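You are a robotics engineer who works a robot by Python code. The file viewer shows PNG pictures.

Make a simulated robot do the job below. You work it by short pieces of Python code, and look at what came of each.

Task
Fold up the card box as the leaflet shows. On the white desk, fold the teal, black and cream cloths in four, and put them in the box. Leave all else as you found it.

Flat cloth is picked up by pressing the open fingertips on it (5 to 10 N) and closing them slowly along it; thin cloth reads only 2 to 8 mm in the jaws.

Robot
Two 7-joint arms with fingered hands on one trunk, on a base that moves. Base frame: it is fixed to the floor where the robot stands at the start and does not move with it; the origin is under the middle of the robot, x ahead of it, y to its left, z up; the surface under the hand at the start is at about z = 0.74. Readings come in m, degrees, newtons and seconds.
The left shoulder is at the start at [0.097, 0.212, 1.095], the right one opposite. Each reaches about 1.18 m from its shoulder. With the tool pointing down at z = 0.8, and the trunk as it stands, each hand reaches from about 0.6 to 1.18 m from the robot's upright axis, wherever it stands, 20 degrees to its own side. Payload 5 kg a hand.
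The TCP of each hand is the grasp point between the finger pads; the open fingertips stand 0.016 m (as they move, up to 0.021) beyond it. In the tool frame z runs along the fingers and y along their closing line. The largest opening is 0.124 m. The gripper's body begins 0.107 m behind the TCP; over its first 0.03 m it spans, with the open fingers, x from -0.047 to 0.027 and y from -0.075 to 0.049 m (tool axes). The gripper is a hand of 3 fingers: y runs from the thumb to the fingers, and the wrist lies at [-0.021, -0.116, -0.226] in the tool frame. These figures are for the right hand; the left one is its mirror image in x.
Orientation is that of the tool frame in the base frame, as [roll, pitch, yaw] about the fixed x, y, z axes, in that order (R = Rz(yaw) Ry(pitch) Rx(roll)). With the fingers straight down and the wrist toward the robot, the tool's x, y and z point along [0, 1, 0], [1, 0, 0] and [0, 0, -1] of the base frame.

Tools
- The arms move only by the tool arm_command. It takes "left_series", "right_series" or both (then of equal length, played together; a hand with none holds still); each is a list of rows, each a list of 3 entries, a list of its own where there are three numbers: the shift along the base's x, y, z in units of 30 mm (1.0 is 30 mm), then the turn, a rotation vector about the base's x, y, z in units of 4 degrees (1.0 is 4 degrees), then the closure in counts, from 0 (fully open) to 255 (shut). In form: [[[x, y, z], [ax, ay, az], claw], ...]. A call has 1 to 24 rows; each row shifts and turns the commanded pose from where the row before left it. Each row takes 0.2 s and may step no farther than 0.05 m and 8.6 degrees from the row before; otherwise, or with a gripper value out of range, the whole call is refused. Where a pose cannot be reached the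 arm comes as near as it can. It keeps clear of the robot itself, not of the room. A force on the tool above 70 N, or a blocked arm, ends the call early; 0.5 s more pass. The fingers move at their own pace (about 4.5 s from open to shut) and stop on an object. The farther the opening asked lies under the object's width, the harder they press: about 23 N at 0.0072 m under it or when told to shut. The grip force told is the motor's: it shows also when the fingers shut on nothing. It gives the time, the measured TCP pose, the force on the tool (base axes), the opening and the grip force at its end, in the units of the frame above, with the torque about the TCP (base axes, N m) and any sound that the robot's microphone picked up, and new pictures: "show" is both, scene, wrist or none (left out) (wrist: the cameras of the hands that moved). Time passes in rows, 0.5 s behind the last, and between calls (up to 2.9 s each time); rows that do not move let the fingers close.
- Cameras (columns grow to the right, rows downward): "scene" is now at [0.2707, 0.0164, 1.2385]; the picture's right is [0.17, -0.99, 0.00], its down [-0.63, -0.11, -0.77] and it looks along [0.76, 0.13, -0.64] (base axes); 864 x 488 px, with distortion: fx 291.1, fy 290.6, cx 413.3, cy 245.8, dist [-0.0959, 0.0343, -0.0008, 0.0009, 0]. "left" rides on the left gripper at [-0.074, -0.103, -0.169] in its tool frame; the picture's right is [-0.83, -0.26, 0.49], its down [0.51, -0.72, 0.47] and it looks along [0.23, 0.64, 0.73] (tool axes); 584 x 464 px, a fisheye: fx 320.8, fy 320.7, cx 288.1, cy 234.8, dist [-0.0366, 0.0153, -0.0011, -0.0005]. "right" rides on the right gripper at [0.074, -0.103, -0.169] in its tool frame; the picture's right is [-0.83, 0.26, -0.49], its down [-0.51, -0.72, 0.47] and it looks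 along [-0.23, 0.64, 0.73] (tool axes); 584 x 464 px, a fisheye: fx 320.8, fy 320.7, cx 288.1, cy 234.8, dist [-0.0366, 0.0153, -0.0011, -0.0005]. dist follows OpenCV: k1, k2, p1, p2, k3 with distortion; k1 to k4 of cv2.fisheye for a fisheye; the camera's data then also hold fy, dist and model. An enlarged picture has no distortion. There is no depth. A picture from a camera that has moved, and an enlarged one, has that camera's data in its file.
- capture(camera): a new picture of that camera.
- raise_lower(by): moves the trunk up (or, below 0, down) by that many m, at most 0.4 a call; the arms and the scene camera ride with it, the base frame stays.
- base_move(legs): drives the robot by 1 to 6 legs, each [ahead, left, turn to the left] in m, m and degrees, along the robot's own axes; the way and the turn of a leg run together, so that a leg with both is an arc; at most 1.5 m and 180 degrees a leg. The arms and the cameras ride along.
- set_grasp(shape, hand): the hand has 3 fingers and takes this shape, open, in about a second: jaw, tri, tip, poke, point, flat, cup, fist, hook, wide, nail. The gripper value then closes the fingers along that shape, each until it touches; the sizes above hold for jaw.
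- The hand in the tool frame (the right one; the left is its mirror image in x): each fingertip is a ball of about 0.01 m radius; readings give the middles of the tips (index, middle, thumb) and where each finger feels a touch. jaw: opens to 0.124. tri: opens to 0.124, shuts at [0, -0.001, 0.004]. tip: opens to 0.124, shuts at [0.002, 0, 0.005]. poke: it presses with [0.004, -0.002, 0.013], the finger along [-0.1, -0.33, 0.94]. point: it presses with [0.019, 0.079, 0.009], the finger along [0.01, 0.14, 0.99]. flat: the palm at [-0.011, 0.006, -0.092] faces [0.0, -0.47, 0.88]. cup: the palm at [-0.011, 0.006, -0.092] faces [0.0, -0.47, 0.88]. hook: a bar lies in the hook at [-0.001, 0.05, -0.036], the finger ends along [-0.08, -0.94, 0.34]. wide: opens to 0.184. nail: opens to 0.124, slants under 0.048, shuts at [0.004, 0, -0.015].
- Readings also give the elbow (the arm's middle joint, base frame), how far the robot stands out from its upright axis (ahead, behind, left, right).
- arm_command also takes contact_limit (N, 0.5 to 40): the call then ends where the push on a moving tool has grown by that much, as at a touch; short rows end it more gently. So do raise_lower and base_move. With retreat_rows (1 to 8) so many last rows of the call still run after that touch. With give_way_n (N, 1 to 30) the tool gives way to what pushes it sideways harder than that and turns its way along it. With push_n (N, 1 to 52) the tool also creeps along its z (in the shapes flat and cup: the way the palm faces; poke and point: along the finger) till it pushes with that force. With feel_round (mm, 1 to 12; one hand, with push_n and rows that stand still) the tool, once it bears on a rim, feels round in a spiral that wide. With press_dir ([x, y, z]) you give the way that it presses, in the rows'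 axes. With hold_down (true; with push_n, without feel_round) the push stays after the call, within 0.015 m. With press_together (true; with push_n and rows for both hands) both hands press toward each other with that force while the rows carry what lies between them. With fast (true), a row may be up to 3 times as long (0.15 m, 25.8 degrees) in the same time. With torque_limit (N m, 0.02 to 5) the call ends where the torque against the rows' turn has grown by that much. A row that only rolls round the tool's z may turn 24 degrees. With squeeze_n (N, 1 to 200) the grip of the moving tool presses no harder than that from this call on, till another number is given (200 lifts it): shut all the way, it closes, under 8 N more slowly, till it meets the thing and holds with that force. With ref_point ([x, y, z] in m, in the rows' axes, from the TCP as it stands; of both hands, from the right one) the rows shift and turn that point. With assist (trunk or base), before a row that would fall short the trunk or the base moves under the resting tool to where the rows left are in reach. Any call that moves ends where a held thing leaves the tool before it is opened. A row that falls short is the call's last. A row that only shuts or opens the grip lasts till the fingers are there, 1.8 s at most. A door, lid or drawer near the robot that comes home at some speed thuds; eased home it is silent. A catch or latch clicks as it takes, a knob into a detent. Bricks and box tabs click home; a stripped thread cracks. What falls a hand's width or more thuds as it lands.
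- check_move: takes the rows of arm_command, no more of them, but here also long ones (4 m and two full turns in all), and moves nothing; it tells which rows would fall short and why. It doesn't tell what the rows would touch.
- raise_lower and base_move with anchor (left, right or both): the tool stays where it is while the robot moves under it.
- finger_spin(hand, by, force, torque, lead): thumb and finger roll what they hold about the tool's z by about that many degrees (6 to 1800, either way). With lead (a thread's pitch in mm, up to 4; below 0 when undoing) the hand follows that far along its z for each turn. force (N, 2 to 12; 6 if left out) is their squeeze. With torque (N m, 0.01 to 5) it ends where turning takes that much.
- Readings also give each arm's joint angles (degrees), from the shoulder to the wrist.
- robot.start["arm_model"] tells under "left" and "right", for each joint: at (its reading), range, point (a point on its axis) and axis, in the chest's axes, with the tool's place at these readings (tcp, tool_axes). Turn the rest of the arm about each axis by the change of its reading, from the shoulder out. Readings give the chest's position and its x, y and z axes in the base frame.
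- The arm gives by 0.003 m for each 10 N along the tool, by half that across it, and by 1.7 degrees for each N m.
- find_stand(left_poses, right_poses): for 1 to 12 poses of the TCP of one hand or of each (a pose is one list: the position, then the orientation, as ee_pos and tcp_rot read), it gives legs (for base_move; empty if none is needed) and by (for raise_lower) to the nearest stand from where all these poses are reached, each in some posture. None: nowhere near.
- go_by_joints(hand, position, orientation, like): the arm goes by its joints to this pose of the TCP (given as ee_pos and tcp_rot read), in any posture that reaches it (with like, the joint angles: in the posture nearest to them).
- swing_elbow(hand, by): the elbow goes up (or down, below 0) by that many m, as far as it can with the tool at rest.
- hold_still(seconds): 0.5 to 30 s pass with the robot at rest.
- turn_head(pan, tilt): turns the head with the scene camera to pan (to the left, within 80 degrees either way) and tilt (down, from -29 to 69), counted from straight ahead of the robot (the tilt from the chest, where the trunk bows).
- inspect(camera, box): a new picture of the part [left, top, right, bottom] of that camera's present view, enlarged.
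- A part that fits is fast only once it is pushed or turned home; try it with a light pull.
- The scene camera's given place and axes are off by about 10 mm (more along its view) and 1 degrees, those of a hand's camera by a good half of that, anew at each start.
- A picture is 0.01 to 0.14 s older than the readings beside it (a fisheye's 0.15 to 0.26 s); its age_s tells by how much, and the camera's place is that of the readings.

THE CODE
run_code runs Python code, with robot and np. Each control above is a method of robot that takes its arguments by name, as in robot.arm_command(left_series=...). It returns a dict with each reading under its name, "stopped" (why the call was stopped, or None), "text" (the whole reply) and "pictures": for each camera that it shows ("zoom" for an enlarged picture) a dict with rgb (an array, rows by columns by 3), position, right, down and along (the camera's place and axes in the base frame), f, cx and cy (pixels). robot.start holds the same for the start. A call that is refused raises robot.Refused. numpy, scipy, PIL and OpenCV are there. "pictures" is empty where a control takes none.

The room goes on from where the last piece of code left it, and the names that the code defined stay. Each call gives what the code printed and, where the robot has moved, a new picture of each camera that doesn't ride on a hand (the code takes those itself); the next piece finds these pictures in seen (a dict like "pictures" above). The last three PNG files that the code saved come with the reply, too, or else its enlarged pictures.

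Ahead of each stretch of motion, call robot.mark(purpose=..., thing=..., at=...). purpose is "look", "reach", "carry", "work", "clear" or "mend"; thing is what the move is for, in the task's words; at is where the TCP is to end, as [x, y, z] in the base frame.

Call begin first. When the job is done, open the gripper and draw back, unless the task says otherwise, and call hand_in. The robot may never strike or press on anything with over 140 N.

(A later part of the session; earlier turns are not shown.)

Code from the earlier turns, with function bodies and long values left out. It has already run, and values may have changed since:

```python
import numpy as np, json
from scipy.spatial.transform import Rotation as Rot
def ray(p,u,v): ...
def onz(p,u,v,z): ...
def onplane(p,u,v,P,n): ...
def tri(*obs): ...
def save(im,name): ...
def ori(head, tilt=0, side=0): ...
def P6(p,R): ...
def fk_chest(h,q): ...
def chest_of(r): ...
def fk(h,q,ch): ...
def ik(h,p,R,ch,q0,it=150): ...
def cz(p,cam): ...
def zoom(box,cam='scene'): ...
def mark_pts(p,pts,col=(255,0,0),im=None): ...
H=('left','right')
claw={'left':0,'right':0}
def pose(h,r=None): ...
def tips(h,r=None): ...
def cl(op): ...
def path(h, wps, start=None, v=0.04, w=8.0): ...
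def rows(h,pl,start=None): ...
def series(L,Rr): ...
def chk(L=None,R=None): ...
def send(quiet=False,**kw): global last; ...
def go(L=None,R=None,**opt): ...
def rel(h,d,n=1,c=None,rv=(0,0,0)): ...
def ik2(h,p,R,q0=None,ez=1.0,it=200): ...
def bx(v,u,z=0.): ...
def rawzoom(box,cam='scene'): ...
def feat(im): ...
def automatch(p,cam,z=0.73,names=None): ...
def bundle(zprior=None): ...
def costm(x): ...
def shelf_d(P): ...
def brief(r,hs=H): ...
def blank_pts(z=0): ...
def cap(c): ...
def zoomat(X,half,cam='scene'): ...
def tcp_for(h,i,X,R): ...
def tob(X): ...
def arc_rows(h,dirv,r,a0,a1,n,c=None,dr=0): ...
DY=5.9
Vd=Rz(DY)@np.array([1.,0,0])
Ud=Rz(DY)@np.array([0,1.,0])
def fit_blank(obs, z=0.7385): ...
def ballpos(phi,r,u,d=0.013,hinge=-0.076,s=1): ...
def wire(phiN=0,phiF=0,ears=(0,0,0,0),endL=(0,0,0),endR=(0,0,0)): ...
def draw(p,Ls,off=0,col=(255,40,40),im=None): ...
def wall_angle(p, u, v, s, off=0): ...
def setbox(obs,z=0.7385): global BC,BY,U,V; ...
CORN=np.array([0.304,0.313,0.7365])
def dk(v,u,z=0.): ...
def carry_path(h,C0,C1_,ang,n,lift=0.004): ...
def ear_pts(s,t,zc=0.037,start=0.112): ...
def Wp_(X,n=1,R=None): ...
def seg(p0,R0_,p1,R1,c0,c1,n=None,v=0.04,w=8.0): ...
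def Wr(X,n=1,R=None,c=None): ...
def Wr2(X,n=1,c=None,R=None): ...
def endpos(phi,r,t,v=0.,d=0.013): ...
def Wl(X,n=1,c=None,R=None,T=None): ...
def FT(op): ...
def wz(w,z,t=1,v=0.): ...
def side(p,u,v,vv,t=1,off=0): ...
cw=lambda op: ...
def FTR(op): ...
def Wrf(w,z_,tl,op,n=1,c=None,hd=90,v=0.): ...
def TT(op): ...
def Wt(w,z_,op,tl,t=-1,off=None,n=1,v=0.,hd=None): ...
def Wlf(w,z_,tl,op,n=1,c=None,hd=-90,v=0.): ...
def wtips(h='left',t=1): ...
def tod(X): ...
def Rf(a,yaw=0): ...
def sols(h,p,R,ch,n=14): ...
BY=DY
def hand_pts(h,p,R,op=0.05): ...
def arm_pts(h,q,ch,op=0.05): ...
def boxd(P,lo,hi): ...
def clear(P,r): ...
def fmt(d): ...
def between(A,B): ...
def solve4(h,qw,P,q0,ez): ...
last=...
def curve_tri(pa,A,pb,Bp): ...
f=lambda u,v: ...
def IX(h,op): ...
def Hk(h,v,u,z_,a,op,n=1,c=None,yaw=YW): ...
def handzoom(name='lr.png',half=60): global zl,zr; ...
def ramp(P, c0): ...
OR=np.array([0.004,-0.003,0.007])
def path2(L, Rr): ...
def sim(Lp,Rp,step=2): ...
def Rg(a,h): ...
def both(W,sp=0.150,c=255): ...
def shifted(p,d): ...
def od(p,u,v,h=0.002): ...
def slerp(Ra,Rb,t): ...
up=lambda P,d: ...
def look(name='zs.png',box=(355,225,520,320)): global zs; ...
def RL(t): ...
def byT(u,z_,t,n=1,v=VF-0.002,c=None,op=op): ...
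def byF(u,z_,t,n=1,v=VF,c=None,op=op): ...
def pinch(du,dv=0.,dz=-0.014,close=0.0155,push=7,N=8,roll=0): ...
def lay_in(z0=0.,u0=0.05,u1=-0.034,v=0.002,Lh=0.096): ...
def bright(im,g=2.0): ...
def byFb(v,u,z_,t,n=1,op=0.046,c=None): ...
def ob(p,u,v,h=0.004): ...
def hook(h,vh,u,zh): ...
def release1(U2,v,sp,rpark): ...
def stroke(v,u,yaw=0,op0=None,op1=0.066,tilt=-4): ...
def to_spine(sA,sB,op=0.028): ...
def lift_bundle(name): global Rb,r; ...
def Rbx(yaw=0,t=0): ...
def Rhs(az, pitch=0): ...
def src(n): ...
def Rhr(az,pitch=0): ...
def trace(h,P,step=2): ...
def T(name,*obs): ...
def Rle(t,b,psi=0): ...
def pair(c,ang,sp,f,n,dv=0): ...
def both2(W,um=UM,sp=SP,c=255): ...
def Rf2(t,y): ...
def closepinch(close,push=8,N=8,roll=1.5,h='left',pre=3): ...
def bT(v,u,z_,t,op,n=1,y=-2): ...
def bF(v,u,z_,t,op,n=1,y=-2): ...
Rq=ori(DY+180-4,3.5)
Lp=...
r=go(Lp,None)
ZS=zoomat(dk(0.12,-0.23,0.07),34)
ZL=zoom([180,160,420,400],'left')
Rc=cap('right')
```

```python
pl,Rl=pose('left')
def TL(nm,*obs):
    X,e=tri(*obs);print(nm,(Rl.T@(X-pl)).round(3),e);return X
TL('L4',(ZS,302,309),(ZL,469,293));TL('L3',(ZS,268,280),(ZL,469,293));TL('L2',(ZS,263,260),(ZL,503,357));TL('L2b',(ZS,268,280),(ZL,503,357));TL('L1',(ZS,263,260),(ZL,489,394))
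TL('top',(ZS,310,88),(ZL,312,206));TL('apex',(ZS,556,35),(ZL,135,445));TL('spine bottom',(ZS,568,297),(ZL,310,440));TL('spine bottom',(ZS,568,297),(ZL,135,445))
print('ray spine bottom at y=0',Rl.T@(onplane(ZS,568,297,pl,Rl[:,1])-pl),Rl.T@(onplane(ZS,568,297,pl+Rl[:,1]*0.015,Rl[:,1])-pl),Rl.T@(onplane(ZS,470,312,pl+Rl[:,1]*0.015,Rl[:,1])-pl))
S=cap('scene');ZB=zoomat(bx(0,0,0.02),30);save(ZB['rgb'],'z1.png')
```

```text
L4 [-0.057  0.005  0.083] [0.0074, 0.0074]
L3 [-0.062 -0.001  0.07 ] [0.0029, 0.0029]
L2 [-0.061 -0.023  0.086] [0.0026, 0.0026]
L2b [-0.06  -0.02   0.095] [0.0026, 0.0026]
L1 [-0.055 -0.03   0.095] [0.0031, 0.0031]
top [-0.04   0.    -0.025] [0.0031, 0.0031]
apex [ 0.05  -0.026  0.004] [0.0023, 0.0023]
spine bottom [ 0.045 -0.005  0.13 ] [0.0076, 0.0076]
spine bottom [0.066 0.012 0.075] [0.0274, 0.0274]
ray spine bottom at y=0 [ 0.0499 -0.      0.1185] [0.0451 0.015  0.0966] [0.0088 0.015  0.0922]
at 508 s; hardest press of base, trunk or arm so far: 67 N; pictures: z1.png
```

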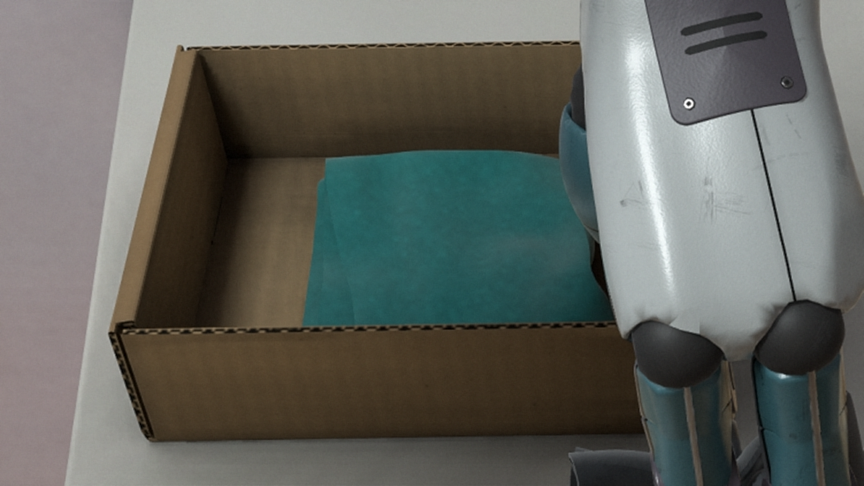

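```python
Rb0=ori(BY-90,0);Rb1=ori(BY-90,12);Rk=pose('left')[1]
Lp=path('left',[(dk(0.18,-0.22,0.178),slerp(Rk,Rb1,0.45),255,5),(bx(-0.04,-0.058,0.18),slerp(Rk,Rb1,0.95),255,5),(bx(0.005,-0.056,0.172),Rb1,255,3),(bx(0.005,-0.058,0.128),Rb1,255,3)])
sim(Lp,None);chk(Lp)
r=go(Lp,None)
ZS=zoomat(bx(0,-0.02,0.05),30);ZL=zoom([180,160,460,440],'left')
save(bright(ZS['rgb'],2.0),'z1.png');save(bright(ZL['rgb'],1.8),'z2.png')
```

```text
{'l_desk': 0.114, 'l_box': 0.052, 'l_rail': 0.046} between 0.257 margin 32 {'left': [108.0, 30.0, -99.0, 59.0, -39.0, 57.0, 99.0], 'right': [128.0, 50.0, -117.0, 94.0, 96.0, -56.0, -145.0]}
16 rows: every row is in reach
left fingertips at the last pose, as now bent (base frame): [[0.663, 0.143, 0.865], [0.687, 0.145, 0.865], [0.67, 0.161, 0.863]]
t 511.5 stopped: None
left [0.6716, 0.1535, 0.8656] [167.9, 0.0, 1.6] F [0.2, 0.3, 0.1] op 0.0082 g 14.8 elb [0.3023, 0.4929, 1.1871] q [109.7, 29.8, -102.4, 59.2, -35.5, 55.7, 97.5]
at 512 s; hardest press of base, trunk or arm so far: 67 N; pictures: scene, z1.png, z2.png
```

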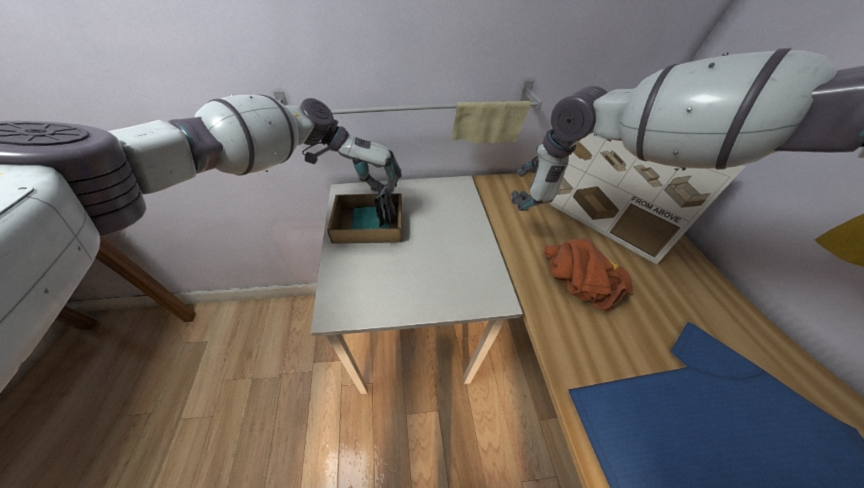

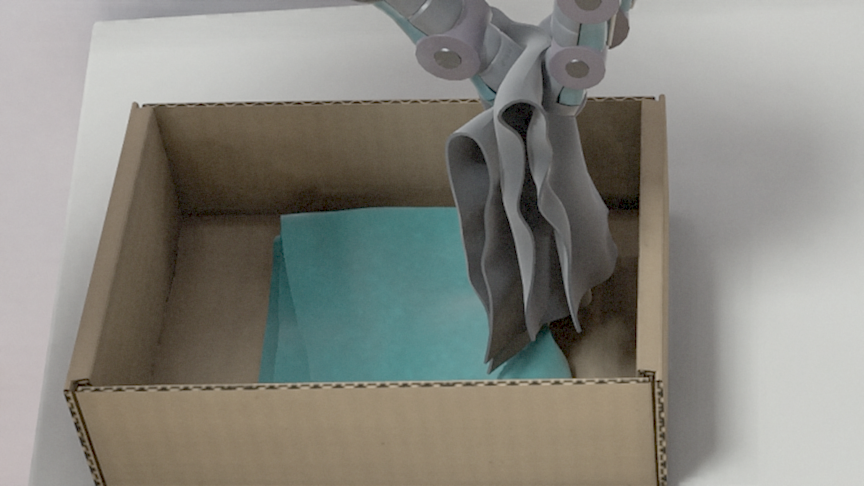

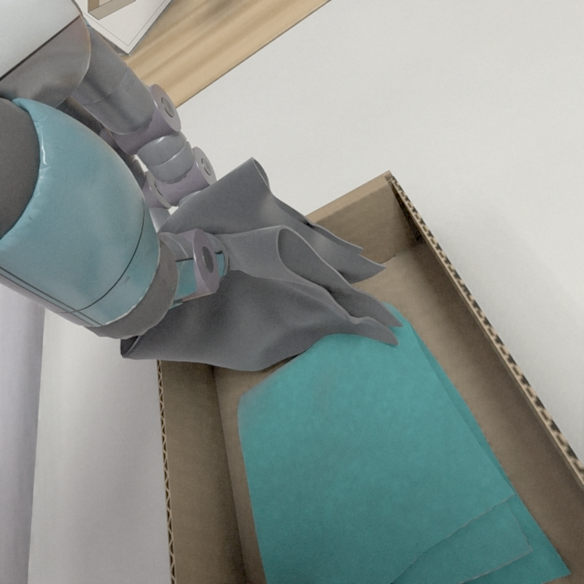

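```python
def TB(nm,*obs):
    X,e=tri(*obs);print(nm,tob(X).round(3),e);return X
TB('L1',(ZS,485,362),(ZL,396,346));TB('L2',(ZS,488,374),(ZL,403,326));TB('L3',(ZS,532,341),(ZL,385,267));TB('L4',(ZS,579,332),(ZL,362,248))
TB('teal far-left',(ZS,281,214),(ZL,262,582));TB('teal spine near',(ZS,560,345),(ZL,400,310))
print([ob(ZL,*q,h=0.012).tolist() for q in((240,400),(250,520),(513,495),(531,550),(570,575),(410,325))])
```

```text
L1 [-0.039 -0.034  0.026] [0.0032, 0.0032]
L2 [-0.048 -0.038  0.03 ] [0.0013, 0.0013]
L3 [-0.055 -0.056  0.054] [0.0017, 0.0017]
L4 [-0.049 -0.073  0.051] [0.0018, 0.0018]
teal far-left [0.04  0.042 0.038] [0.0061, 0.0061]
teal spine near [-0.044 -0.056  0.03 ] [0.0123, 0.0123]
[[0.0516, -0.0454], [0.058, 0.0087], [-0.0562, 0.0318], [-0.0527, 0.0481], [-0.0607, 0.0571], [-0.0504, -0.0449]]
at 512 s; hardest press of base, trunk or arm so far: 67 N; pictures: none, as the robot has not moved
```

```python
W=[(-0.068,0.119,12,2),(-0.064,0.110,12,1),(-0.040,0.100,11,2),(-0.012,0.084,8,2),(0.012,0.066,4,2),(0.028,0.051,1,2),(0.037,0.038,-2,2)]
Lp=path('left',[(bx(0.004,u,z_),ori(BY-90,t),255,n) for u,z_,t,n in W])
r=go(Lp,None)
ZS=zoomat(bx(0,0,0.04),30);ZL=zoom([180,100,460,380],'left')
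save(bright(ZS['rgb'],2.0),'z1.png');save(bright(ZL['rgb'],1.8),'z2.png')
```

```text
t 515.3 stopped: None
left [0.6687, 0.249, 0.7765] [-178.1, -0.1, 1.5] F [0.3, -0.1, -0.1] op 0.0082 g 15.0 elb [0.301, 0.4921, 1.178] q [109.2, 29.6, -110.8, 54.5, -42.3, 56.1, 96.5]
at 515 s; hardest press of base, trunk or arm so far: 67 N; pictures: scene, z1.png, z2.png
```

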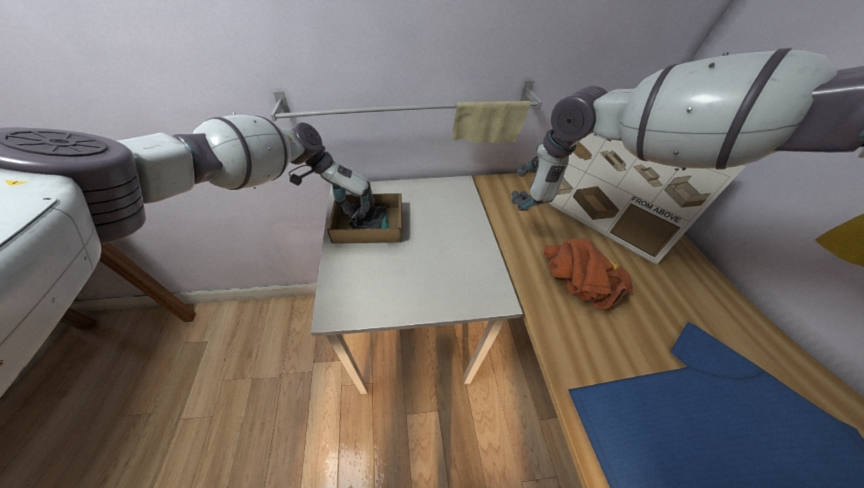

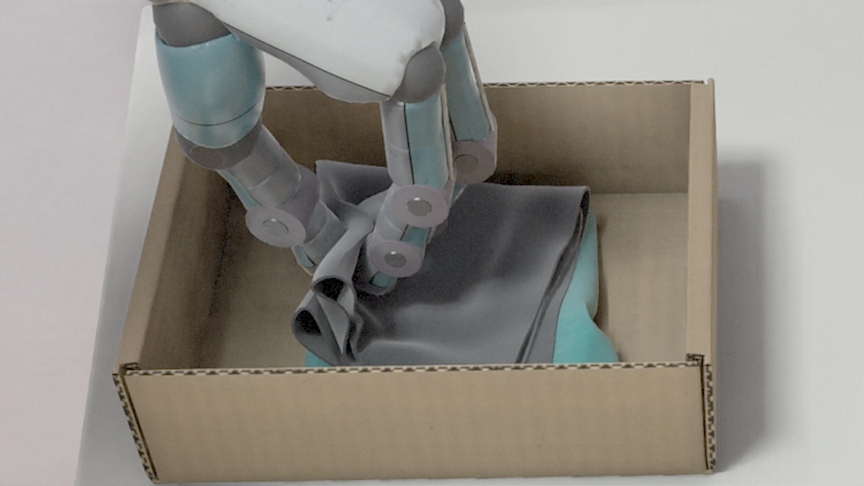

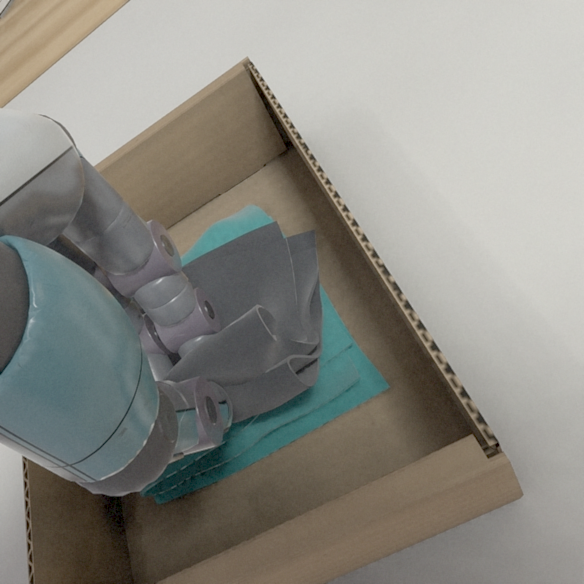

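```python
def bFb(v,u,z_,t,op,n=1): R=ori(BY-90,t);return (bx(v,u,z_)-R@FT(op),R,cl(op),n)
def bTb(v,u,z_,t,op,n=1): R=ori(BY-90,t);return (bx(v,u,z_)-R@TT(op),R,cl(op),n)
print([tob(t).round(4) for t in tips('left')])
Lp=ramp(path('left',[bFb(0.0075,0.027,0.034,-10,0.018,4),bFb(0.0075,0.029,0.036,-14,0.018,2),bFb(0.0075,0.034,0.075,-14,0.018,3),bFb(0.0,0.03,0.11,-10,0.024,2)]),255)
sim(Lp,None,1)
robot.mark(purpose='clear',thing='black cloth',at=list(Lp[-1][0]))
r=go(Lp,None)
ZS=zoomat(bx(0,0,0.04),30);ZL=zoom([200,160,460,420],'left')
save(bright(ZS['rgb'],2.0),'z1.png');save(bright(ZL['rgb'],1.8),'z2.png')
```

```text
[array([-0.0042,  0.0279,  0.0346]), array([0.0196, 0.0281, 0.035 ]), array([0.0045, 0.045 , 0.037 ])]
{'l_desk': 0.025, 'l_box': -0.011, 'l_rail': 0.043} between 0.376 margin 33 {'left': [115.0, 33.0, -107.0, 63.0, -57.0, 61.0, 111.0], 'right': [128.0, 50.0, -117.0, 94.0, 96.0, -56.0, -145.0]}
t 518.1 stopped: None
left [0.6609, 0.2619, 0.857] [-169.9, 0.0, 1.6] F [0.2, 0.1, -0.1] op 0.0235 g 0.0 elb [0.2999, 0.5051, 1.254] q [120.0, 31.1, -117.8, 63.4, -47.3, 57.2, 107.4]
at 518 s; hardest press of base, trunk or arm so far: 67 N; pictures: scene, z1.png, z2.png
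```

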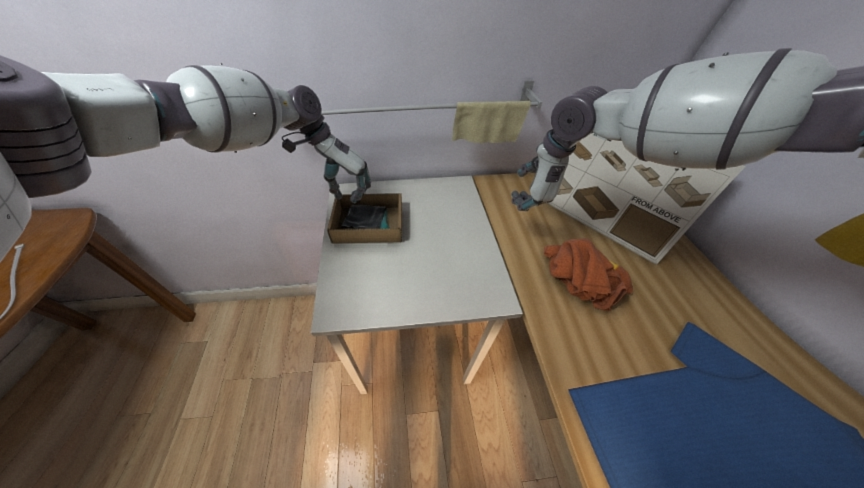

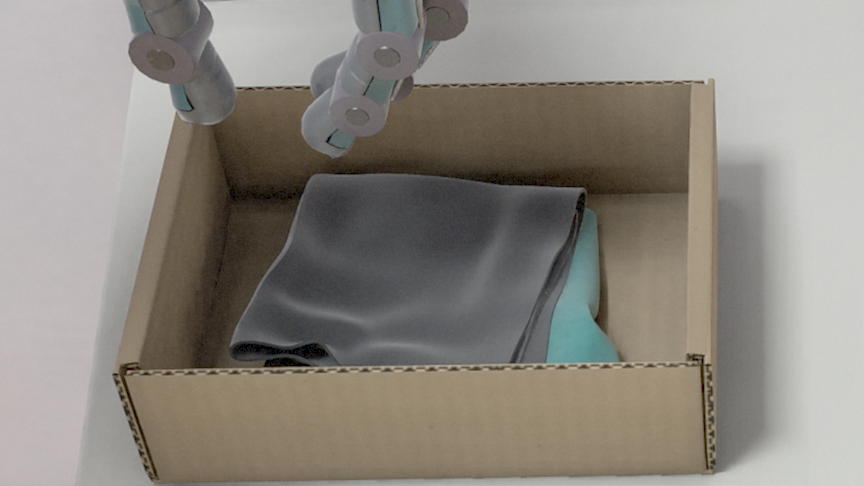

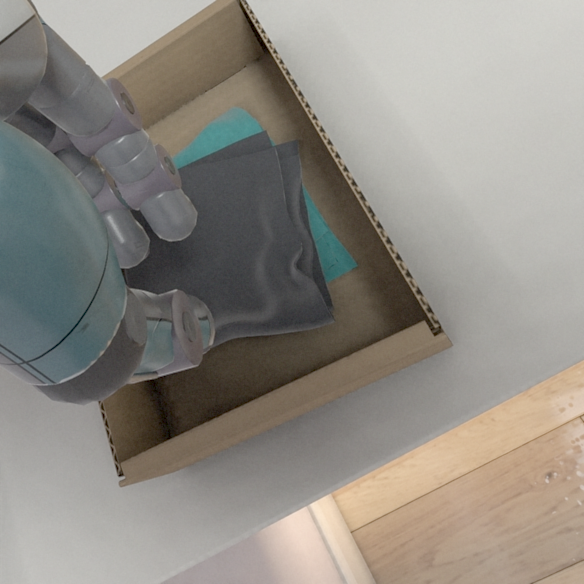

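```python
ZL=zoom([280,195,370,320],'left');ZS=zoom([340,198,396,232])
save(bright(ZL['rgb'],2.2),'z1.png');save(bright(ZS['rgb'],2.2),'z2.png')
```

```text
at 518 s; hardest press of base, trunk or arm so far: 67 N; pictures: z1.png, z2.png
```

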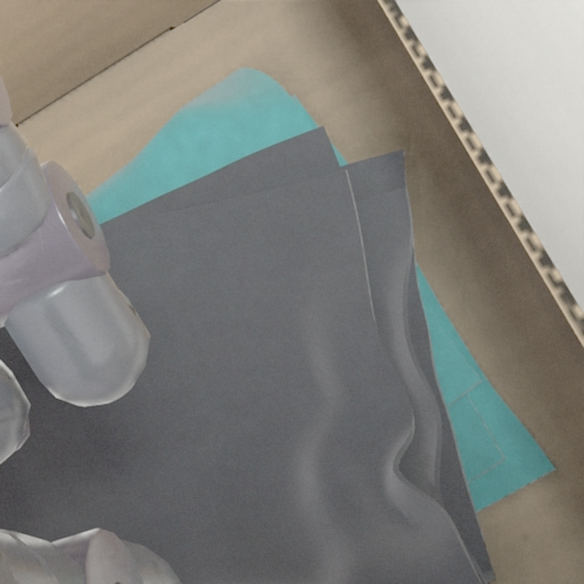

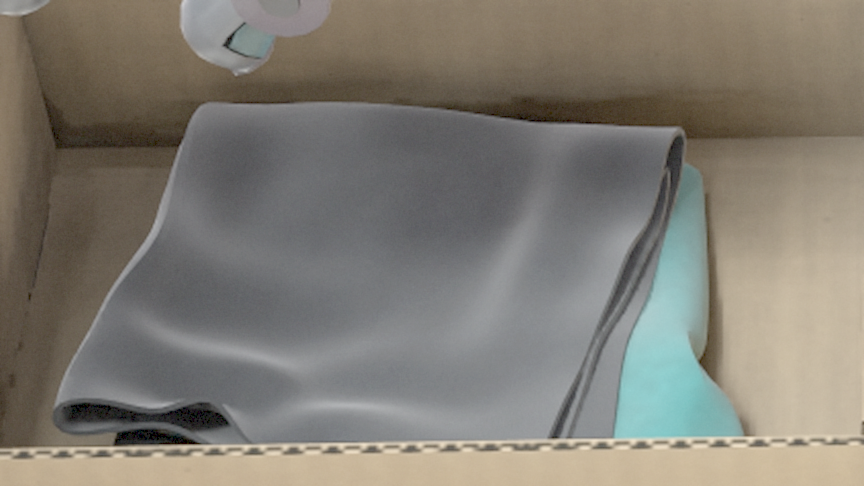

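```python
S=cap('scene');Lc=cap('left');Rc=cap('right')
ZC2=zoom([440,70,620,215]);save(ZC2['rgb'],'z1.png');save(bright(Rc['rgb'],1.3),'z2.png')
print('leaflet bottom corners',tod(onz(S,533,195,0.7365)).round(3),tod(onz(S,656,264,0.7365)).round(3))
def pre(h,v,u,z_,a=36,op=0.05,n=1): return Hk(h,v,u,z_,a,op,n)
pl,Rl=pose('left');pr,Rr_=pose('right')
TLf=pre('left',0.40,-0.427,0.175);TRf=pre('right',0.40,-0.593,0.168)
Ll=[(dk(0.31,-0.2,0.17),slerp(Rl,TLf[1],0.3),cl(0.04),6),(dk(0.33,-0.33,0.18),slerp(Rl,TLf[1],0.7),cl(0.05),8),TLf[:3]+(6,)]
Rr=[(dk(0.30,-0.575,0.19),slerp(Rr_,TRf[1],0.3),cl(0.04),6),(dk(0.35,-0.585,0.18),slerp(Rr_,TRf[1],0.7),cl(0.05),8),TRf[:3]+(6,)]
Lp,Rp=path2(Ll,Rr)
sim(Lp,Rp,1);trace('left',Lp,3);trace('right',Rp,3);chk(Lp,Rp)
```

```text
leaflet bottom corners [ 0.441 -0.71   0.   ] [ 0.11  -0.971  0.   ]
ik err left 19 0.02418575113938695
ik err left 19 0.02418577253768365
{'l_desk': 0.101, 'l_box': 0.044, 'l_rail': 0.074, 'r_desk': 0.092, 'r_rail': 0.069, 'r_orange': 0.018, 'r_shelf': 0.115} between 0.069 margin 0 {'left': [120.0, -14.0, -147.0, 72.0, -164.0, 75.0, 146.0], 'right': [60.0, 45.0, -47.0, 86.0, -55.0, -15.0, -70.0]}
0 [ 123.   31. -120.   70.  -54.   53.  112.] 0.0 27 [0.3  0.5  1.28]
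3 [ 133.   24. -131.   84.  -73.   42.  128.] 0.0 16 [0.31 0.45 1.35]
6 [ 140.   12. -140.   92.  -96.   38.  148.] 0.0 7 [0.32 0.36 1.41]
9 [ 141.    1. -144.   93. -117.   45.  163.] 0.0 3 [0.32 0.27 1.41]
12 [ 137.   -7. -146.   91. -132.   56.  166.] 0.0 1 [0.33 0.21 1.38]
15 [ 130.  -11. -147.   85. -146.   68.  160.] 0.0003 0 [0.33 0.17 1.32]
18 [ 122.  -12. -147.   76. -163.   75.  148.] 0.0003 0 [0.34 0.16 1.26]
19 [ 120.  -14. -147.   72. -164.   75.  146.] 0.0242 0 [0.33 0.15 1.24]
0 [ 127.   52. -115.   95.   91.  -54. -143.] 0.0 29 [ 0.19 -0.49  1.29]
3 [ 124.   55. -115.  100.   77.  -44. -136.] 0.0 32 [ 0.17 -0.51  1.27]
6 [ 120.   58. -114.  102.   58.  -36. -125.] 0.0 33 [ 0.16 -0.52  1.25]
9 [ 111.   59. -108.  101.   34.  -30. -111.] 0.0 39 [ 0.15 -0.53  1.21]
12 [ 98.  58. -96.  98.   8. -27. -96.] 0.0 46 [ 0.14 -0.53  1.15]
15 [ 83.  56. -80.  94. -18. -24. -83.] 0.0 50 [ 0.13 -0.51  1.09]
18 [ 69.  50. -62.  88. -47. -21. -69.] 0.0 56 [ 0.11 -0.49  1.01]
19 [ 65.  47. -56.  86. -58. -19. -62.] 0.0 58 [ 0.1  -0.47  0.98]
20 rows: left hand would fall short: row 20 (row 20: joint 3, 5 at its end (1 is at the shoulder); short by 0.008 m and 5.0 degrees; another posture of the arm reaches the last pose; with assist the robot looks for a place from which the rows are in reach)
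left fingertips at the last pose, as now bent (base frame): [[0.737, -0.07, 0.923], [0.737, -0.093, 0.922], [0.71, -0.077, 0.956]]
right fingertips at the last pose, as now bent (base frame): [[0.758, -0.237, 0.912], [0.752, -0.213, 0.912], [0.723, -0.237, 0.955]]
at 518 s; hardest press of base, trunk or arm so far: 67 N; pictures: scene, z1.png, z2.png
```

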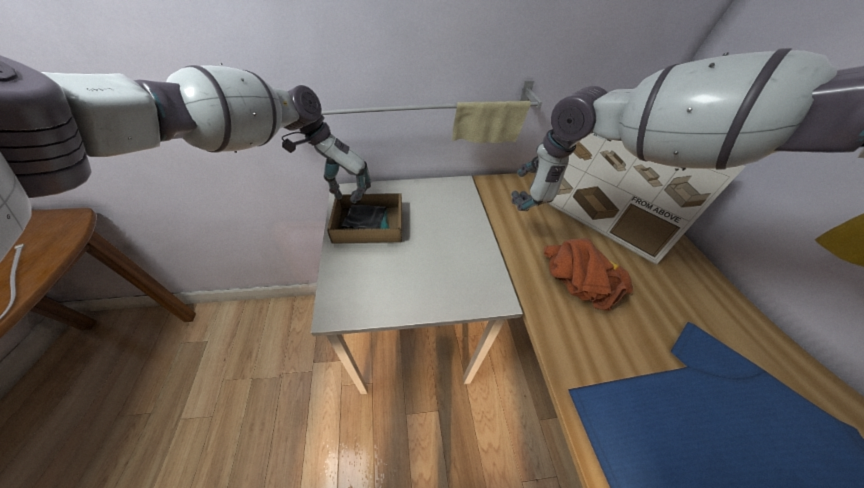

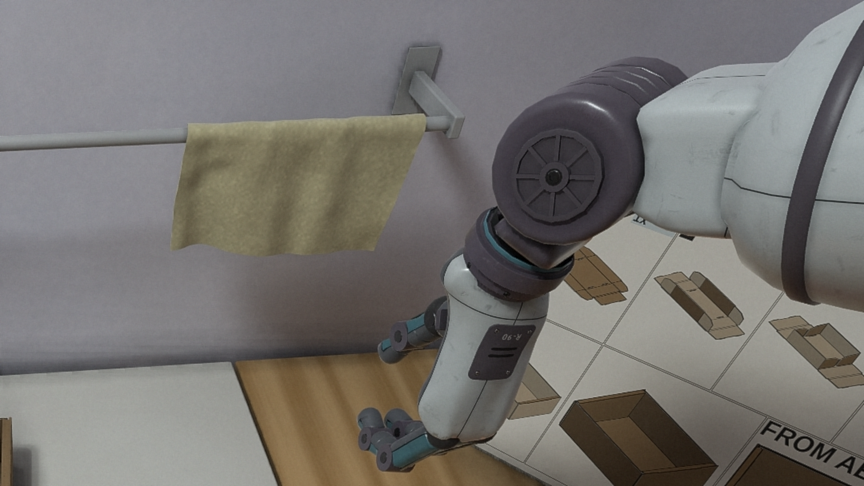

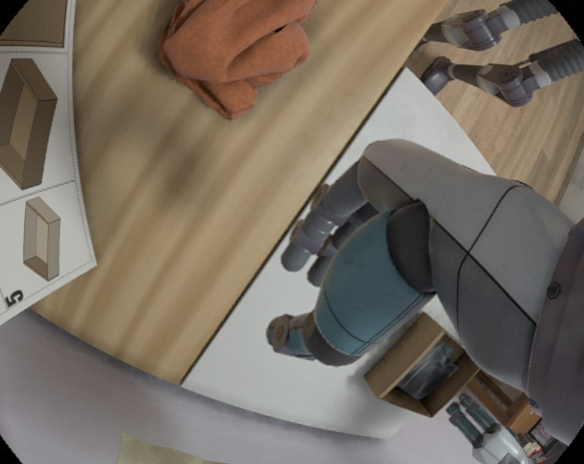

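```python
ch=chest_of(last);qL=np.array(last['left_joint angles']);qR=np.array(last['right_joint angles'])
print('orange',[onz(S,*q,0.76).round(3).tolist() for q in((545,250),(547,268),(565,287),(590,305),(610,308),(632,290),(585,238))])
X,e=tri((S,545,250),(shifted(Rc,OR),232,118));print(X,e)
TLf=pre('left',0.41,-0.427,0.178,34)
HKl=Hk('left',0.50,-0.427,0.19,40,0.05)
for q0 in ([100,0,-120,75,0,-70,-30],[80,0,-90,70,-40,-70,-30],[60,0,-60,70,-60,-70,-30]):
    for T_ in (TLf,HKl):
        q,e,m,el,wr=ik('left',T_[0],T_[1],ch,q0);print(q.round(),round(e,4),round(m),el.round(2),wr.round(2))
def jpath(h,qa,qb,n):
    out=[]
    for k in range(1,n+1):
        p,R,pts,ax=fk(h,qa+(qb-qa)*k/n,ch);out.append((p,R))
    return out
q1,e,m,el,wr=ik('left',TLf[0],TLf[1],ch,[100,0,-120,75,0,-70,-30],it=20)
print(q1.round())
for k,(p,R) in enumerate(jpath('left',qL,q1,10)):
    q=qL+(q1-qL)*(k+1)/10;print(tod(p).round(3),tod(CORN+R[:,2]).round(2),{a:round(float(b),3) for a,b in clear(*arm_pts('left',q,ch)).items() if b<0.12})
```

```text
orange [[0.545, -0.304, 0.76], [0.482, -0.292, 0.76], [0.421, -0.322, 0.76], [0.368, -0.37, 0.76], [0.359, -0.419, 0.76], [0.41, -0.502, 0.76], [0.592, -0.442, 0.76]]
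[ 0.5645 -0.314   0.7389] [0.0031, 0.0031]
[ 79.   5. -77.  72. -37. -61. -88.] 0.0 28 [0.26 0.29 0.96] [ 0.48 -0.09  0.91]
[ 84.  -2. -76.  51. -47. -51. -74.] 0.0 21 [0.28 0.24 0.99] [ 0.57 -0.08  0.89]
[ 78.   5. -75.  72. -38. -61. -88.] 0.0 28 [0.26 0.29 0.96] [ 0.48 -0.09  0.91]
[ 83.  -2. -75.  51. -48. -50. -74.] 0.0 21 [0.28 0.24 0.99] [ 0.57 -0.08  0.89]
[ 77.   4. -74.  72. -39. -60. -89.] 0.0 27 [0.25 0.29 0.95] [ 0.48 -0.09  0.91]
[ 82.  -2. -74.  51. -49. -50. -75.] 0.0 21 [0.27 0.24 0.99] [ 0.57 -0.08  0.89]
[ 107.    0. -122.   72.   -7.  -73.  -56.]
[ 0.385 -0.16   0.108] [ 0.29  0.04 -0.96] {'desk': 0.087, 'box': 0.025, 'rail': 0.065}
[ 0.417 -0.228  0.106] [ 0.53 -0.09 -0.84] {'desk': 0.084, 'box': 0.024, 'rail': 0.059}
[ 0.443 -0.288  0.114] [ 0.73 -0.18 -0.66] {'desk': 0.088, 'box': 0.059, 'rail': 0.037, 'wall': 0.115}
[ 0.463 -0.336  0.128] [ 0.88 -0.22 -0.43] {'desk': 0.098, 'box': 0.081, 'rail': 0.019, 'wall': 0.096}
[ 0.473 -0.373  0.146] [ 0.96 -0.21 -0.19] {'desk': 0.109, 'box': 0.07, 'rail': 0.008, 'wall': 0.088}
[ 0.474 -0.398  0.163] [ 0.98 -0.18  0.04] {'desk': 0.112, 'box': 0.067, 'rail': -0.011, 'wall': 0.092}
[ 0.466 -0.414  0.179] [ 0.96 -0.14  0.24] {'desk': 0.113, 'box': 0.075, 'rail': 0.001, 'wall': 0.1}
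[ 0.447 -0.423  0.191] [ 0.91 -0.1   0.39] {'desk': 0.108, 'box': 0.091, 'rail': 0.013, 'wall': 0.111}
[ 0.42  -0.429  0.199] [ 0.86 -0.1   0.5 ] {'desk': 0.106, 'box': 0.113, 'rail': 0.027}
[ 0.385 -0.432  0.204] [ 0.82 -0.12  0.56] {'desk': 0.106, 'rail': 0.058}
at 518 s; hardest press of base, trunk or arm so far: 67 N; pictures: none, as the robot has not moved
```

```python
from scipy.interpolate import PchipInterpolator as PC
def wrist_path(h,q0,q1,pos,n):
    out=[];Q=[];f=PC(np.linspace(0,1,len(pos)),np.array(pos))
    for k in range(1,n+1):
        t=k/n;q=q0+(q1-q0)*t;tp=f(t)
        for it in range(30):
            P,RR,pts,ax=fk(h,q,ch);J=np.cross(ax,P-pts).T[:,:4]
            q[:4]+=np.degrees(J.T@np.linalg.solve(J@J.T+1e-5*np.eye(3),tp-P))
        P,RR,pts,ax=fk(h,q,ch);out.append((P,RR));Q.append(q.copy())
    return out,Q
q1,e,m,el,wr=ik('left',TLf[0],TLf[1],ch,[100,0,-110,75,-15,-70,-60],it=40);print(q1.round(),e,el)
pl,Rl=pose('left');Pf,Rf0,_,_=fk('left',qL,ch);print('fk off',(Pf-pl).round(4),np.degrees(np.linalg.norm(Rot.from_matrix(Rf0@Rl.T).as_rotvec())))
N=22
WP,Q=wrist_path('left',qL,q1,[Pf,dk(0.32,-0.19,0.155),dk(0.33,-0.30,0.17),dk(0.36,-0.385,0.185),TLf[0]],N)
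Lp=[(p,R,int(claw['left']+(cl(0.05)-claw['left'])*min(1,(k+1)/8))) for k,(p,R) in enumerate(WP)]
for k in range(0,N,2): print(Q[k].round(),tod(WP[k][0]).round(3),{a:round(float(b),3) for a,b in clear(*arm_pts('left',Q[k],ch)).items() if b<0.1})
print('max step',max(np.degrees(np.linalg.norm(Rot.from_matrix(b[1]@a[1].T).as_rotvec())) for a,b in zip([(pl,Rl)]+WP,WP)))
TRf=pre('right',0.41,-0.593,0.175,28)
Rp=path('right',[(dk(0.33,-0.58,0.195),slerp(Rr_,TRf[1],0.5),cl(0.045),11),TRf[:3]+(11,)])
trace('right',Rp,4);chk(Lp+path('left',[HKl[:3]+(2,)],start=Lp[-1][:2]),Rp)
```

```text
[ 90.   6. -94.  72. -26. -68. -76.] 4.714677104740215e-16 [0.3026 0.2985 1.0308]
fk off [-0.0002  0.0004  0.0004] 0.07346687959406187
[ 121.   34. -117.   70.  -46.   52.   99.] [ 0.341 -0.105  0.129] {'box': 0.047, 'rail': 0.087}
[ 121.   39. -116.   80.  -44.   40.   82.] [ 0.329 -0.142  0.142] {'box': 0.061}
[ 120.   41. -114.   88.  -42.   29.   66.] [ 0.321 -0.18   0.153] {'box': 0.069}
[ 116.   42. -112.   93.  -40.   17.   49.] [ 0.319 -0.22   0.16 ] {'box': 0.073}
[ 112.   41. -110.   95.  -39.    6.   32.] [ 0.323 -0.262  0.165] {'box': 0.087}
[ 108.   38. -108.   96.  -37.   -5.   16.] [ 0.33 -0.3   0.17] {'box': 0.087}
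[ 103.   34. -105.   95.  -35.  -17.   -1.] [ 0.339 -0.334  0.175] {'box': 0.072}
[  99.   28. -103.   92.  -33.  -28.  -18.] [ 0.351 -0.366  0.181] {'box': 0.066}
[  96.   23. -100.   88.  -31.  -39.  -34.] [ 0.363 -0.39   0.187] {'box': 0.071, 'rail': 0.095}
[ 93.  16. -98.  83. -29. -51. -51.] [ 0.372 -0.41   0.193] {'box': 0.089, 'rail': 0.077}
[ 91.  10. -95.  76. -27. -62. -68.] [ 0.381 -0.426  0.2  ] {'rail': 0.063}
max step 10.8713584042801
0 [ 127.   51. -115.   95.   92.  -55. -144.] 0.0 28 [ 0.2  -0.49  1.29]
4 [ 124.   54. -115.   99.   77.  -44. -137.] 0.0 32 [ 0.18 -0.51  1.27]
8 [ 120.   57. -114.  100.   57.  -35. -125.] 0.0 33 [ 0.17 -0.52  1.25]
12 [ 111.   58. -106.  100.   32.  -29. -110.] 0.0 41 [ 0.16 -0.52  1.21]
16 [ 97.  57. -93.  96.   5. -26. -96.] 0.0 48 [ 0.15 -0.52  1.15]
20 [ 81.  53. -75.  90. -24. -23. -82.] 0.0 54 [ 0.13 -0.5   1.07]
21 [ 77.  51. -70.  88. -31. -21. -78.] 0.0 56 [ 0.13 -0.49  1.05]
24 rows: every row is in reach
left fingertips at the last pose, as now bent (base frame): [[0.836, -0.06, 0.937], [0.836, -0.083, 0.937], [0.806, -0.067, 0.969]]
right fingertips at the last pose, as now bent (base frame): [[0.769, -0.235, 0.92], [0.763, -0.212, 0.919], [0.74, -0.234, 0.967]]
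at 518 s; hardest press of base, trunk or arm so far: 67 N; pictures: scene
```

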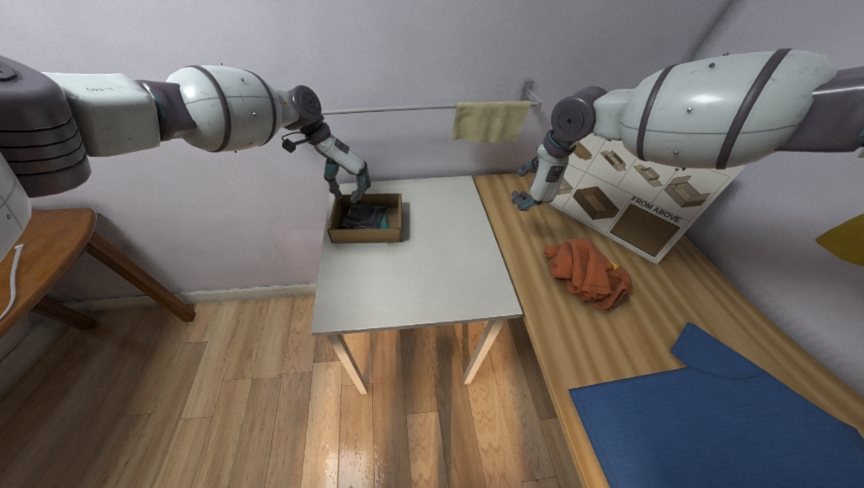

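```python
N=30
WP,Q=wrist_path('left',qL,q1,[Pf,dk(0.32,-0.19,0.155),dk(0.33,-0.30,0.17),dk(0.36,-0.385,0.185),TLf[0]],N)
Lp=[(p,R,int(claw['left']+(cl(0.05)-claw['left'])*min(1,(k+1)/8))) for k,(p,R) in enumerate(WP)]
print('max step',max(np.degrees(np.linalg.norm(Rot.from_matrix(b[1]@a[1].T).as_rotvec())) for a,b in zip([(pl,Rl)]+WP,WP)))
Rp=path('right',[(dk(0.33,-0.58,0.195),slerp(Rr_,TRf[1],0.5),cl(0.05),15),TRf[:3]+(15,)])
robot.mark(purpose='reach',thing='cream cloth',at=list(TLf[0]))
r=go(Lp,Rp)
ch=chest_of(last)
for h in H: print(h,{a:round(float(b),3) for a,b in clear(*arm_pts(h,np.array(last[h+'_joint angles']),ch)).items() if b<0.15})
S=cap('scene');Lc=cap('left');Rc=cap('right')
save(bright(Lc['rgb'],1.3),'l.png');save(bright(Rc['rgb'],1.3),'r.png')
```

```text
max step 8.022703270957473
t 525.0 stopped: None
left [0.7305, -0.0762, 0.9406] [-55.8, 0.3, -91.9] F [-0.9, -2.0, 0.4] op 0.0487 g 0.0 elb [0.3389, 0.2682, 1.1311] q [104.6, 1.7, -117.2, 71.9, -10.2, -73.2, -60.1]
right [0.7511, -0.2307, 0.9414] [-62.0, 0.1, -76.1] F [-0.4, -0.2, -0.3] op 0.0487 g 0.0 elb [0.132, -0.491, 1.05] q [77.3, 51.5, -70.7, 88.2, -31.7, -21.3, -77.4]
left {'desk': 0.107, 'rail': 0.059}
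right {'desk': 0.113, 'rail': 0.058, 'orange': 0.053, 'shelf': 0.139}
at 525 s; hardest press of base, trunk or arm so far: 67 N; pictures: scene, l.png, r.png
```

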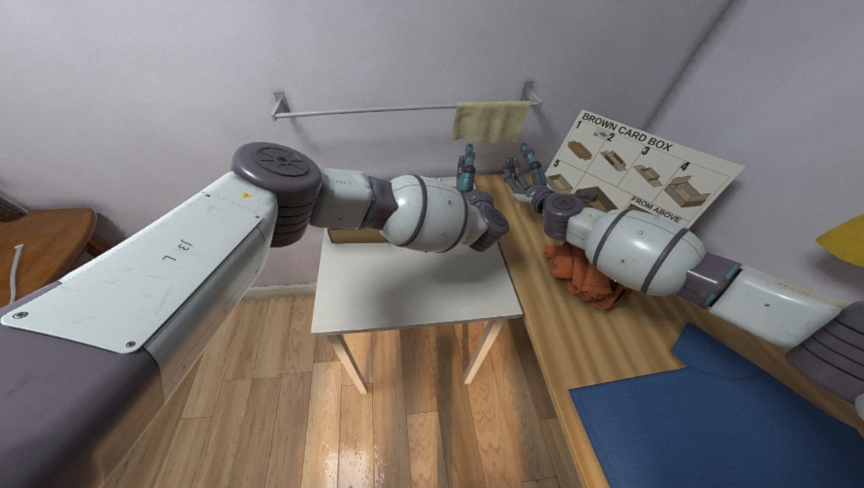

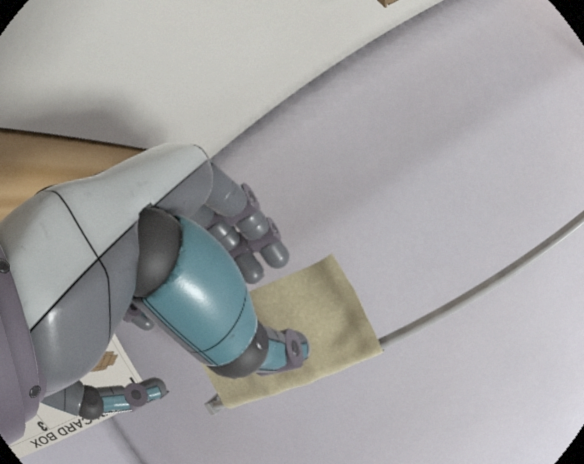

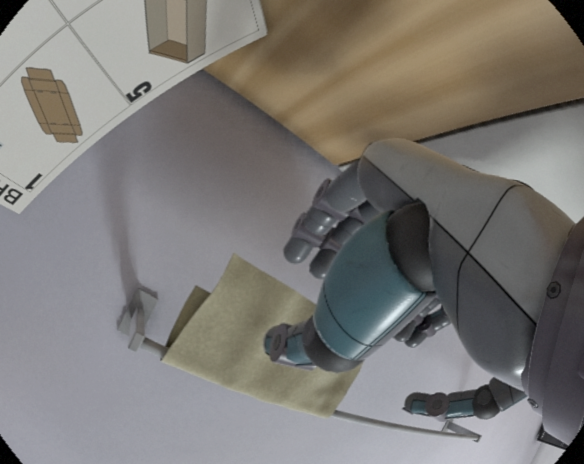

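```python
ZS=zoom([435,90,555,190]);ZL=zoom([250,220,390,360],'left');ZR=zoom([160,225,310,375],'right')
save(bright(ZS['rgb'],1.4),'z1.png');save(bright(ZL['rgb'],1.3),'z2.png');save(bright(ZR['rgb'],1.3),'z3.png')
print(ZS['rgb'].shape)
```

```text
(486, 864, 3)
at 525 s; hardest press of base, trunk or arm so far: 67 N; pictures: z1.png, z2.png, z3.png
```

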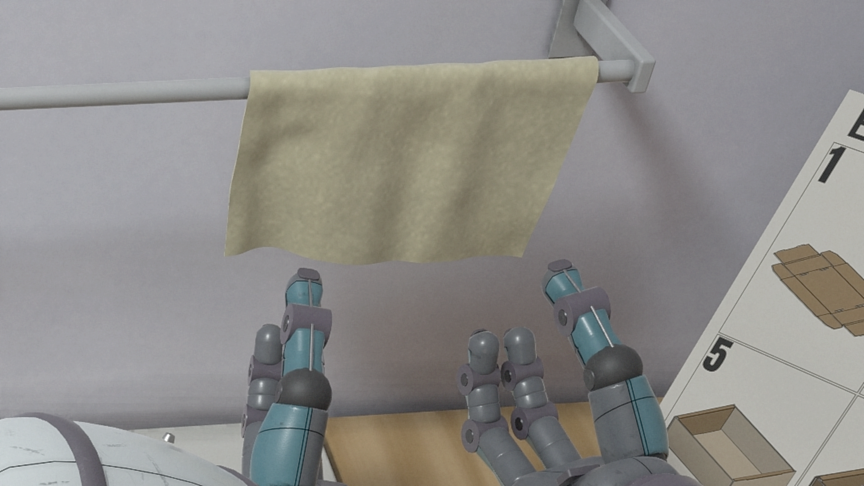

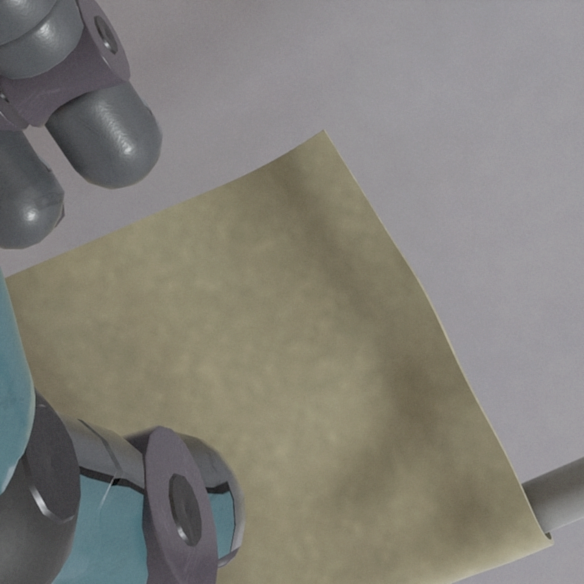

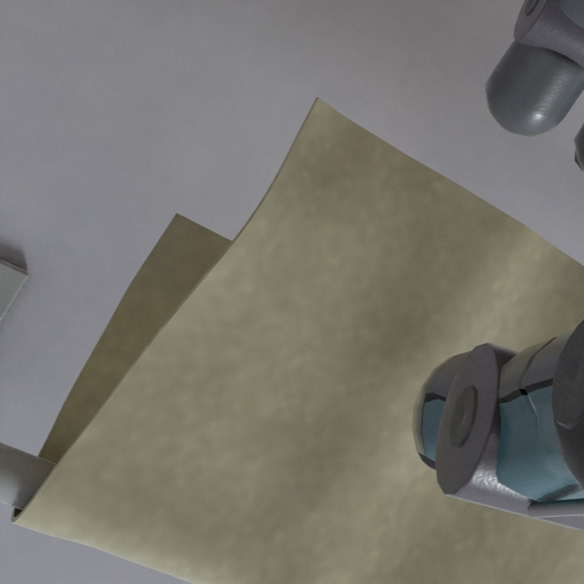

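```python
X,e=tri((ZS,224,256),(ZL,324,129));print('L corner',tod(X).round(4),e)
for off in (OR,0*OR):
    X,e=tri((ZS,523,257),(shifted(ZR,off),317,97));print('R corner',tod(X).round(4),e)
ZRs=shifted(ZR,OR)
print('left hem');curve_tri(ZS,[(238,255),(255,248),(272,247),(295,254)],ZL,[(324,129),(290,150),(255,171),(200,193),(100,236),(5,278)])
print('right hem');curve_tri(ZS,[(505,256),(485,254),(460,258),(440,261)],ZRs,[(317,97),(380,141),(440,175),(500,210),(583,267)])
print('tips told',[tod(t).round(4) for t in tips('left')],[tod(t).round(4) for t in tips('right')])
X,e=tri((ZS,269,337),(ZL,113,140));print('L index',tod(X).round(4),e)
X,e=tri((ZS,518,342),(ZRs,530,90));print('R index',tod(X).round(4),e)
print('back flap corner on v=.50',tod(onplane(ZRs,177,213,dk(0.50,0,0),Vd)).round(3),'on u',tod(onplane(ZRs,177,213,dk(0,-0.615,0),Ud)).round(3))
X,e=tri((ZS,250,71),(ZL,552,543));print('top L',tod(X).round(4),e)
X,e=tri((ZS,597,57),(ZRs,12,520));print('top R',tod(X).round(4),e)
```

```text
L corner [ 0.4899 -0.4089  0.1939] [0.0001, 0.0001]
R corner [ 0.4803 -0.6088  0.1867] [0.0014, 0.0014]
R corner [ 0.4804 -0.6106  0.1905] [0.0028, 0.0028]
left hem
   (238, 255) [292. 148.] [ 0.4897 -0.4184  0.1942] [0.0001, 0.0001]
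   (255, 248) [260. 168.] [ 0.497  -0.4311  0.1944] [0.0, 0.0]
   (272, 247) [224. 184.] [ 0.4994 -0.4431  0.1932] [0.0, 0.0]
   (295, 254) [171. 205.] [ 0.4928 -0.4571  0.1913] [0.0004, 0.0004]
right hem
   (505, 256) [335. 110.] [ 0.487  -0.6     0.1854] [0.0, 0.0]
   (485, 254) [371. 135.] [ 0.4892 -0.5867  0.1862] [0.0, 0.0]
   (460, 258) [427. 168.] [ 0.4855 -0.5684  0.1865] [0.0, 0.0]
   (440, 261) [470. 192.] [ 0.483  -0.554   0.1866] [0.0001, 0.0001]
tips told [array([ 0.4088, -0.4264,  0.1783]), array([ 0.4055, -0.4502,  0.1777]), array([ 0.3666, -0.4286,  0.2356])] [array([ 0.411 , -0.5928,  0.1767]), array([ 0.4066, -0.5675,  0.176 ]), array([ 0.3749, -0.5876,  0.2368])]
L index [ 0.4216 -0.4286  0.1754] [0.0013, 0.0013]
R index [ 0.4095 -0.5868  0.1686] [0.0018, 0.0018]
back flap corner on v=.50 [ 0.5  -0.62  0.23] on u [ 0.526 -0.615  0.232]
top L [ 0.4964 -0.4137  0.3088] [0.0001, 0.0001]
top R [ 0.4864 -0.6203  0.312 ] [0.0014, 0.0014]
at 525 s; hardest press of base, trunk or arm so far: 67 N; pictures: none, as the robot has not moved
```

```python
def tie(Zs,Zh,uvs,uvh,told):
    # the hand camera's ray fixes the tip (nearest point to its told place); shift the scene camera to meet it
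    o,d=ray(Zh,*uvh);Xt=o+d*np.dot(told-o,d)
    o2,d2=ray(Zs,*uvs);Xs=o2+d2*np.dot(Xt-o2,d2)
    print('tip',tod(Xt).round(4),'told',tod(told).round(4),'scene shift',tod(CORN+Xt-Xs).round(4));return shifted(Zs,Xs-Xt)
ZSl=tie(ZS,ZL,(269,337),(113,140),tips('left')[0]);ZSr=tie(ZS,ZR,(518,342),(530,90),tips('right')[0])
X,e=tri((ZSl,224,256),(ZL,324,129));print('L corner',tod(X).round(4),e)
X,e=tri((ZSl,250,71),(ZL,552,543));print('top L',tod(X).round(4),e)
curve_tri(ZSl,[(238,255),(255,248),(272,247),(295,254)],ZL,[(324,129),(290,150),(255,171),(200,193),(100,236),(5,278)])
X,e=tri((ZSr,523,257),(ZR,317,97));print('R corner',tod(X).round(4),e)
X,e=tri((ZSr,597,57),(ZR,12,520));print('top R',tod(X).round(4),e)
curve_tri(ZSr,[(505,256),(485,254),(460,258),(440,261)],ZR,[(317,97),(380,141),(440,175),(500,210),(583,267)])
```

```text
tip [ 0.4095 -0.4245  0.1762] told [ 0.4088 -0.4264  0.1783] scene shift [-0.0036  0.0002 -0.0056]
tip [ 0.4097 -0.5908  0.1746] told [ 0.411  -0.5928  0.1767] scene shift [ 0.0006 -0.0038  0.0038]
L corner [ 0.4768 -0.4058  0.194 ] [0.0006, 0.0006]
top L [ 0.4876 -0.4116  0.3056] [0.0006, 0.0006]
   (238, 255) [288. 152.] [ 0.4762 -0.4156  0.1944] [0.0001, 0.0001]
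   (255, 248) [255. 171.] [ 0.4836 -0.4281  0.1945] [0.0001, 0.0001]
   (272, 247) [216. 187.] [ 0.4862 -0.4403  0.193 ] [0.0001, 0.0001]
   (295, 254) [157. 211.] [ 0.4791 -0.4545  0.1912] [0.0004, 0.0004]
R corner [ 0.4794 -0.6125  0.1928] [0.0002, 0.0002]
top R [ 0.4857 -0.6241  0.3169] [0.0005, 0.0005]
   (505, 256) [353. 122.] [ 0.4803 -0.6002  0.1936] [0.0002, 0.0002]
   (485, 254) [389. 146.] [ 0.483  -0.5873  0.1942] [0.0001, 0.0001]
   (460, 258) [444. 178.] [ 0.48   -0.5694  0.1941] [0.0002, 0.0002]
   (440, 261) [491. 205.] [ 0.4763 -0.5546  0.1946] [0.0001, 0.0001]
at 525 s; hardest press of base, trunk or arm so far: 67 N; pictures: none, as the robot has not moved
```

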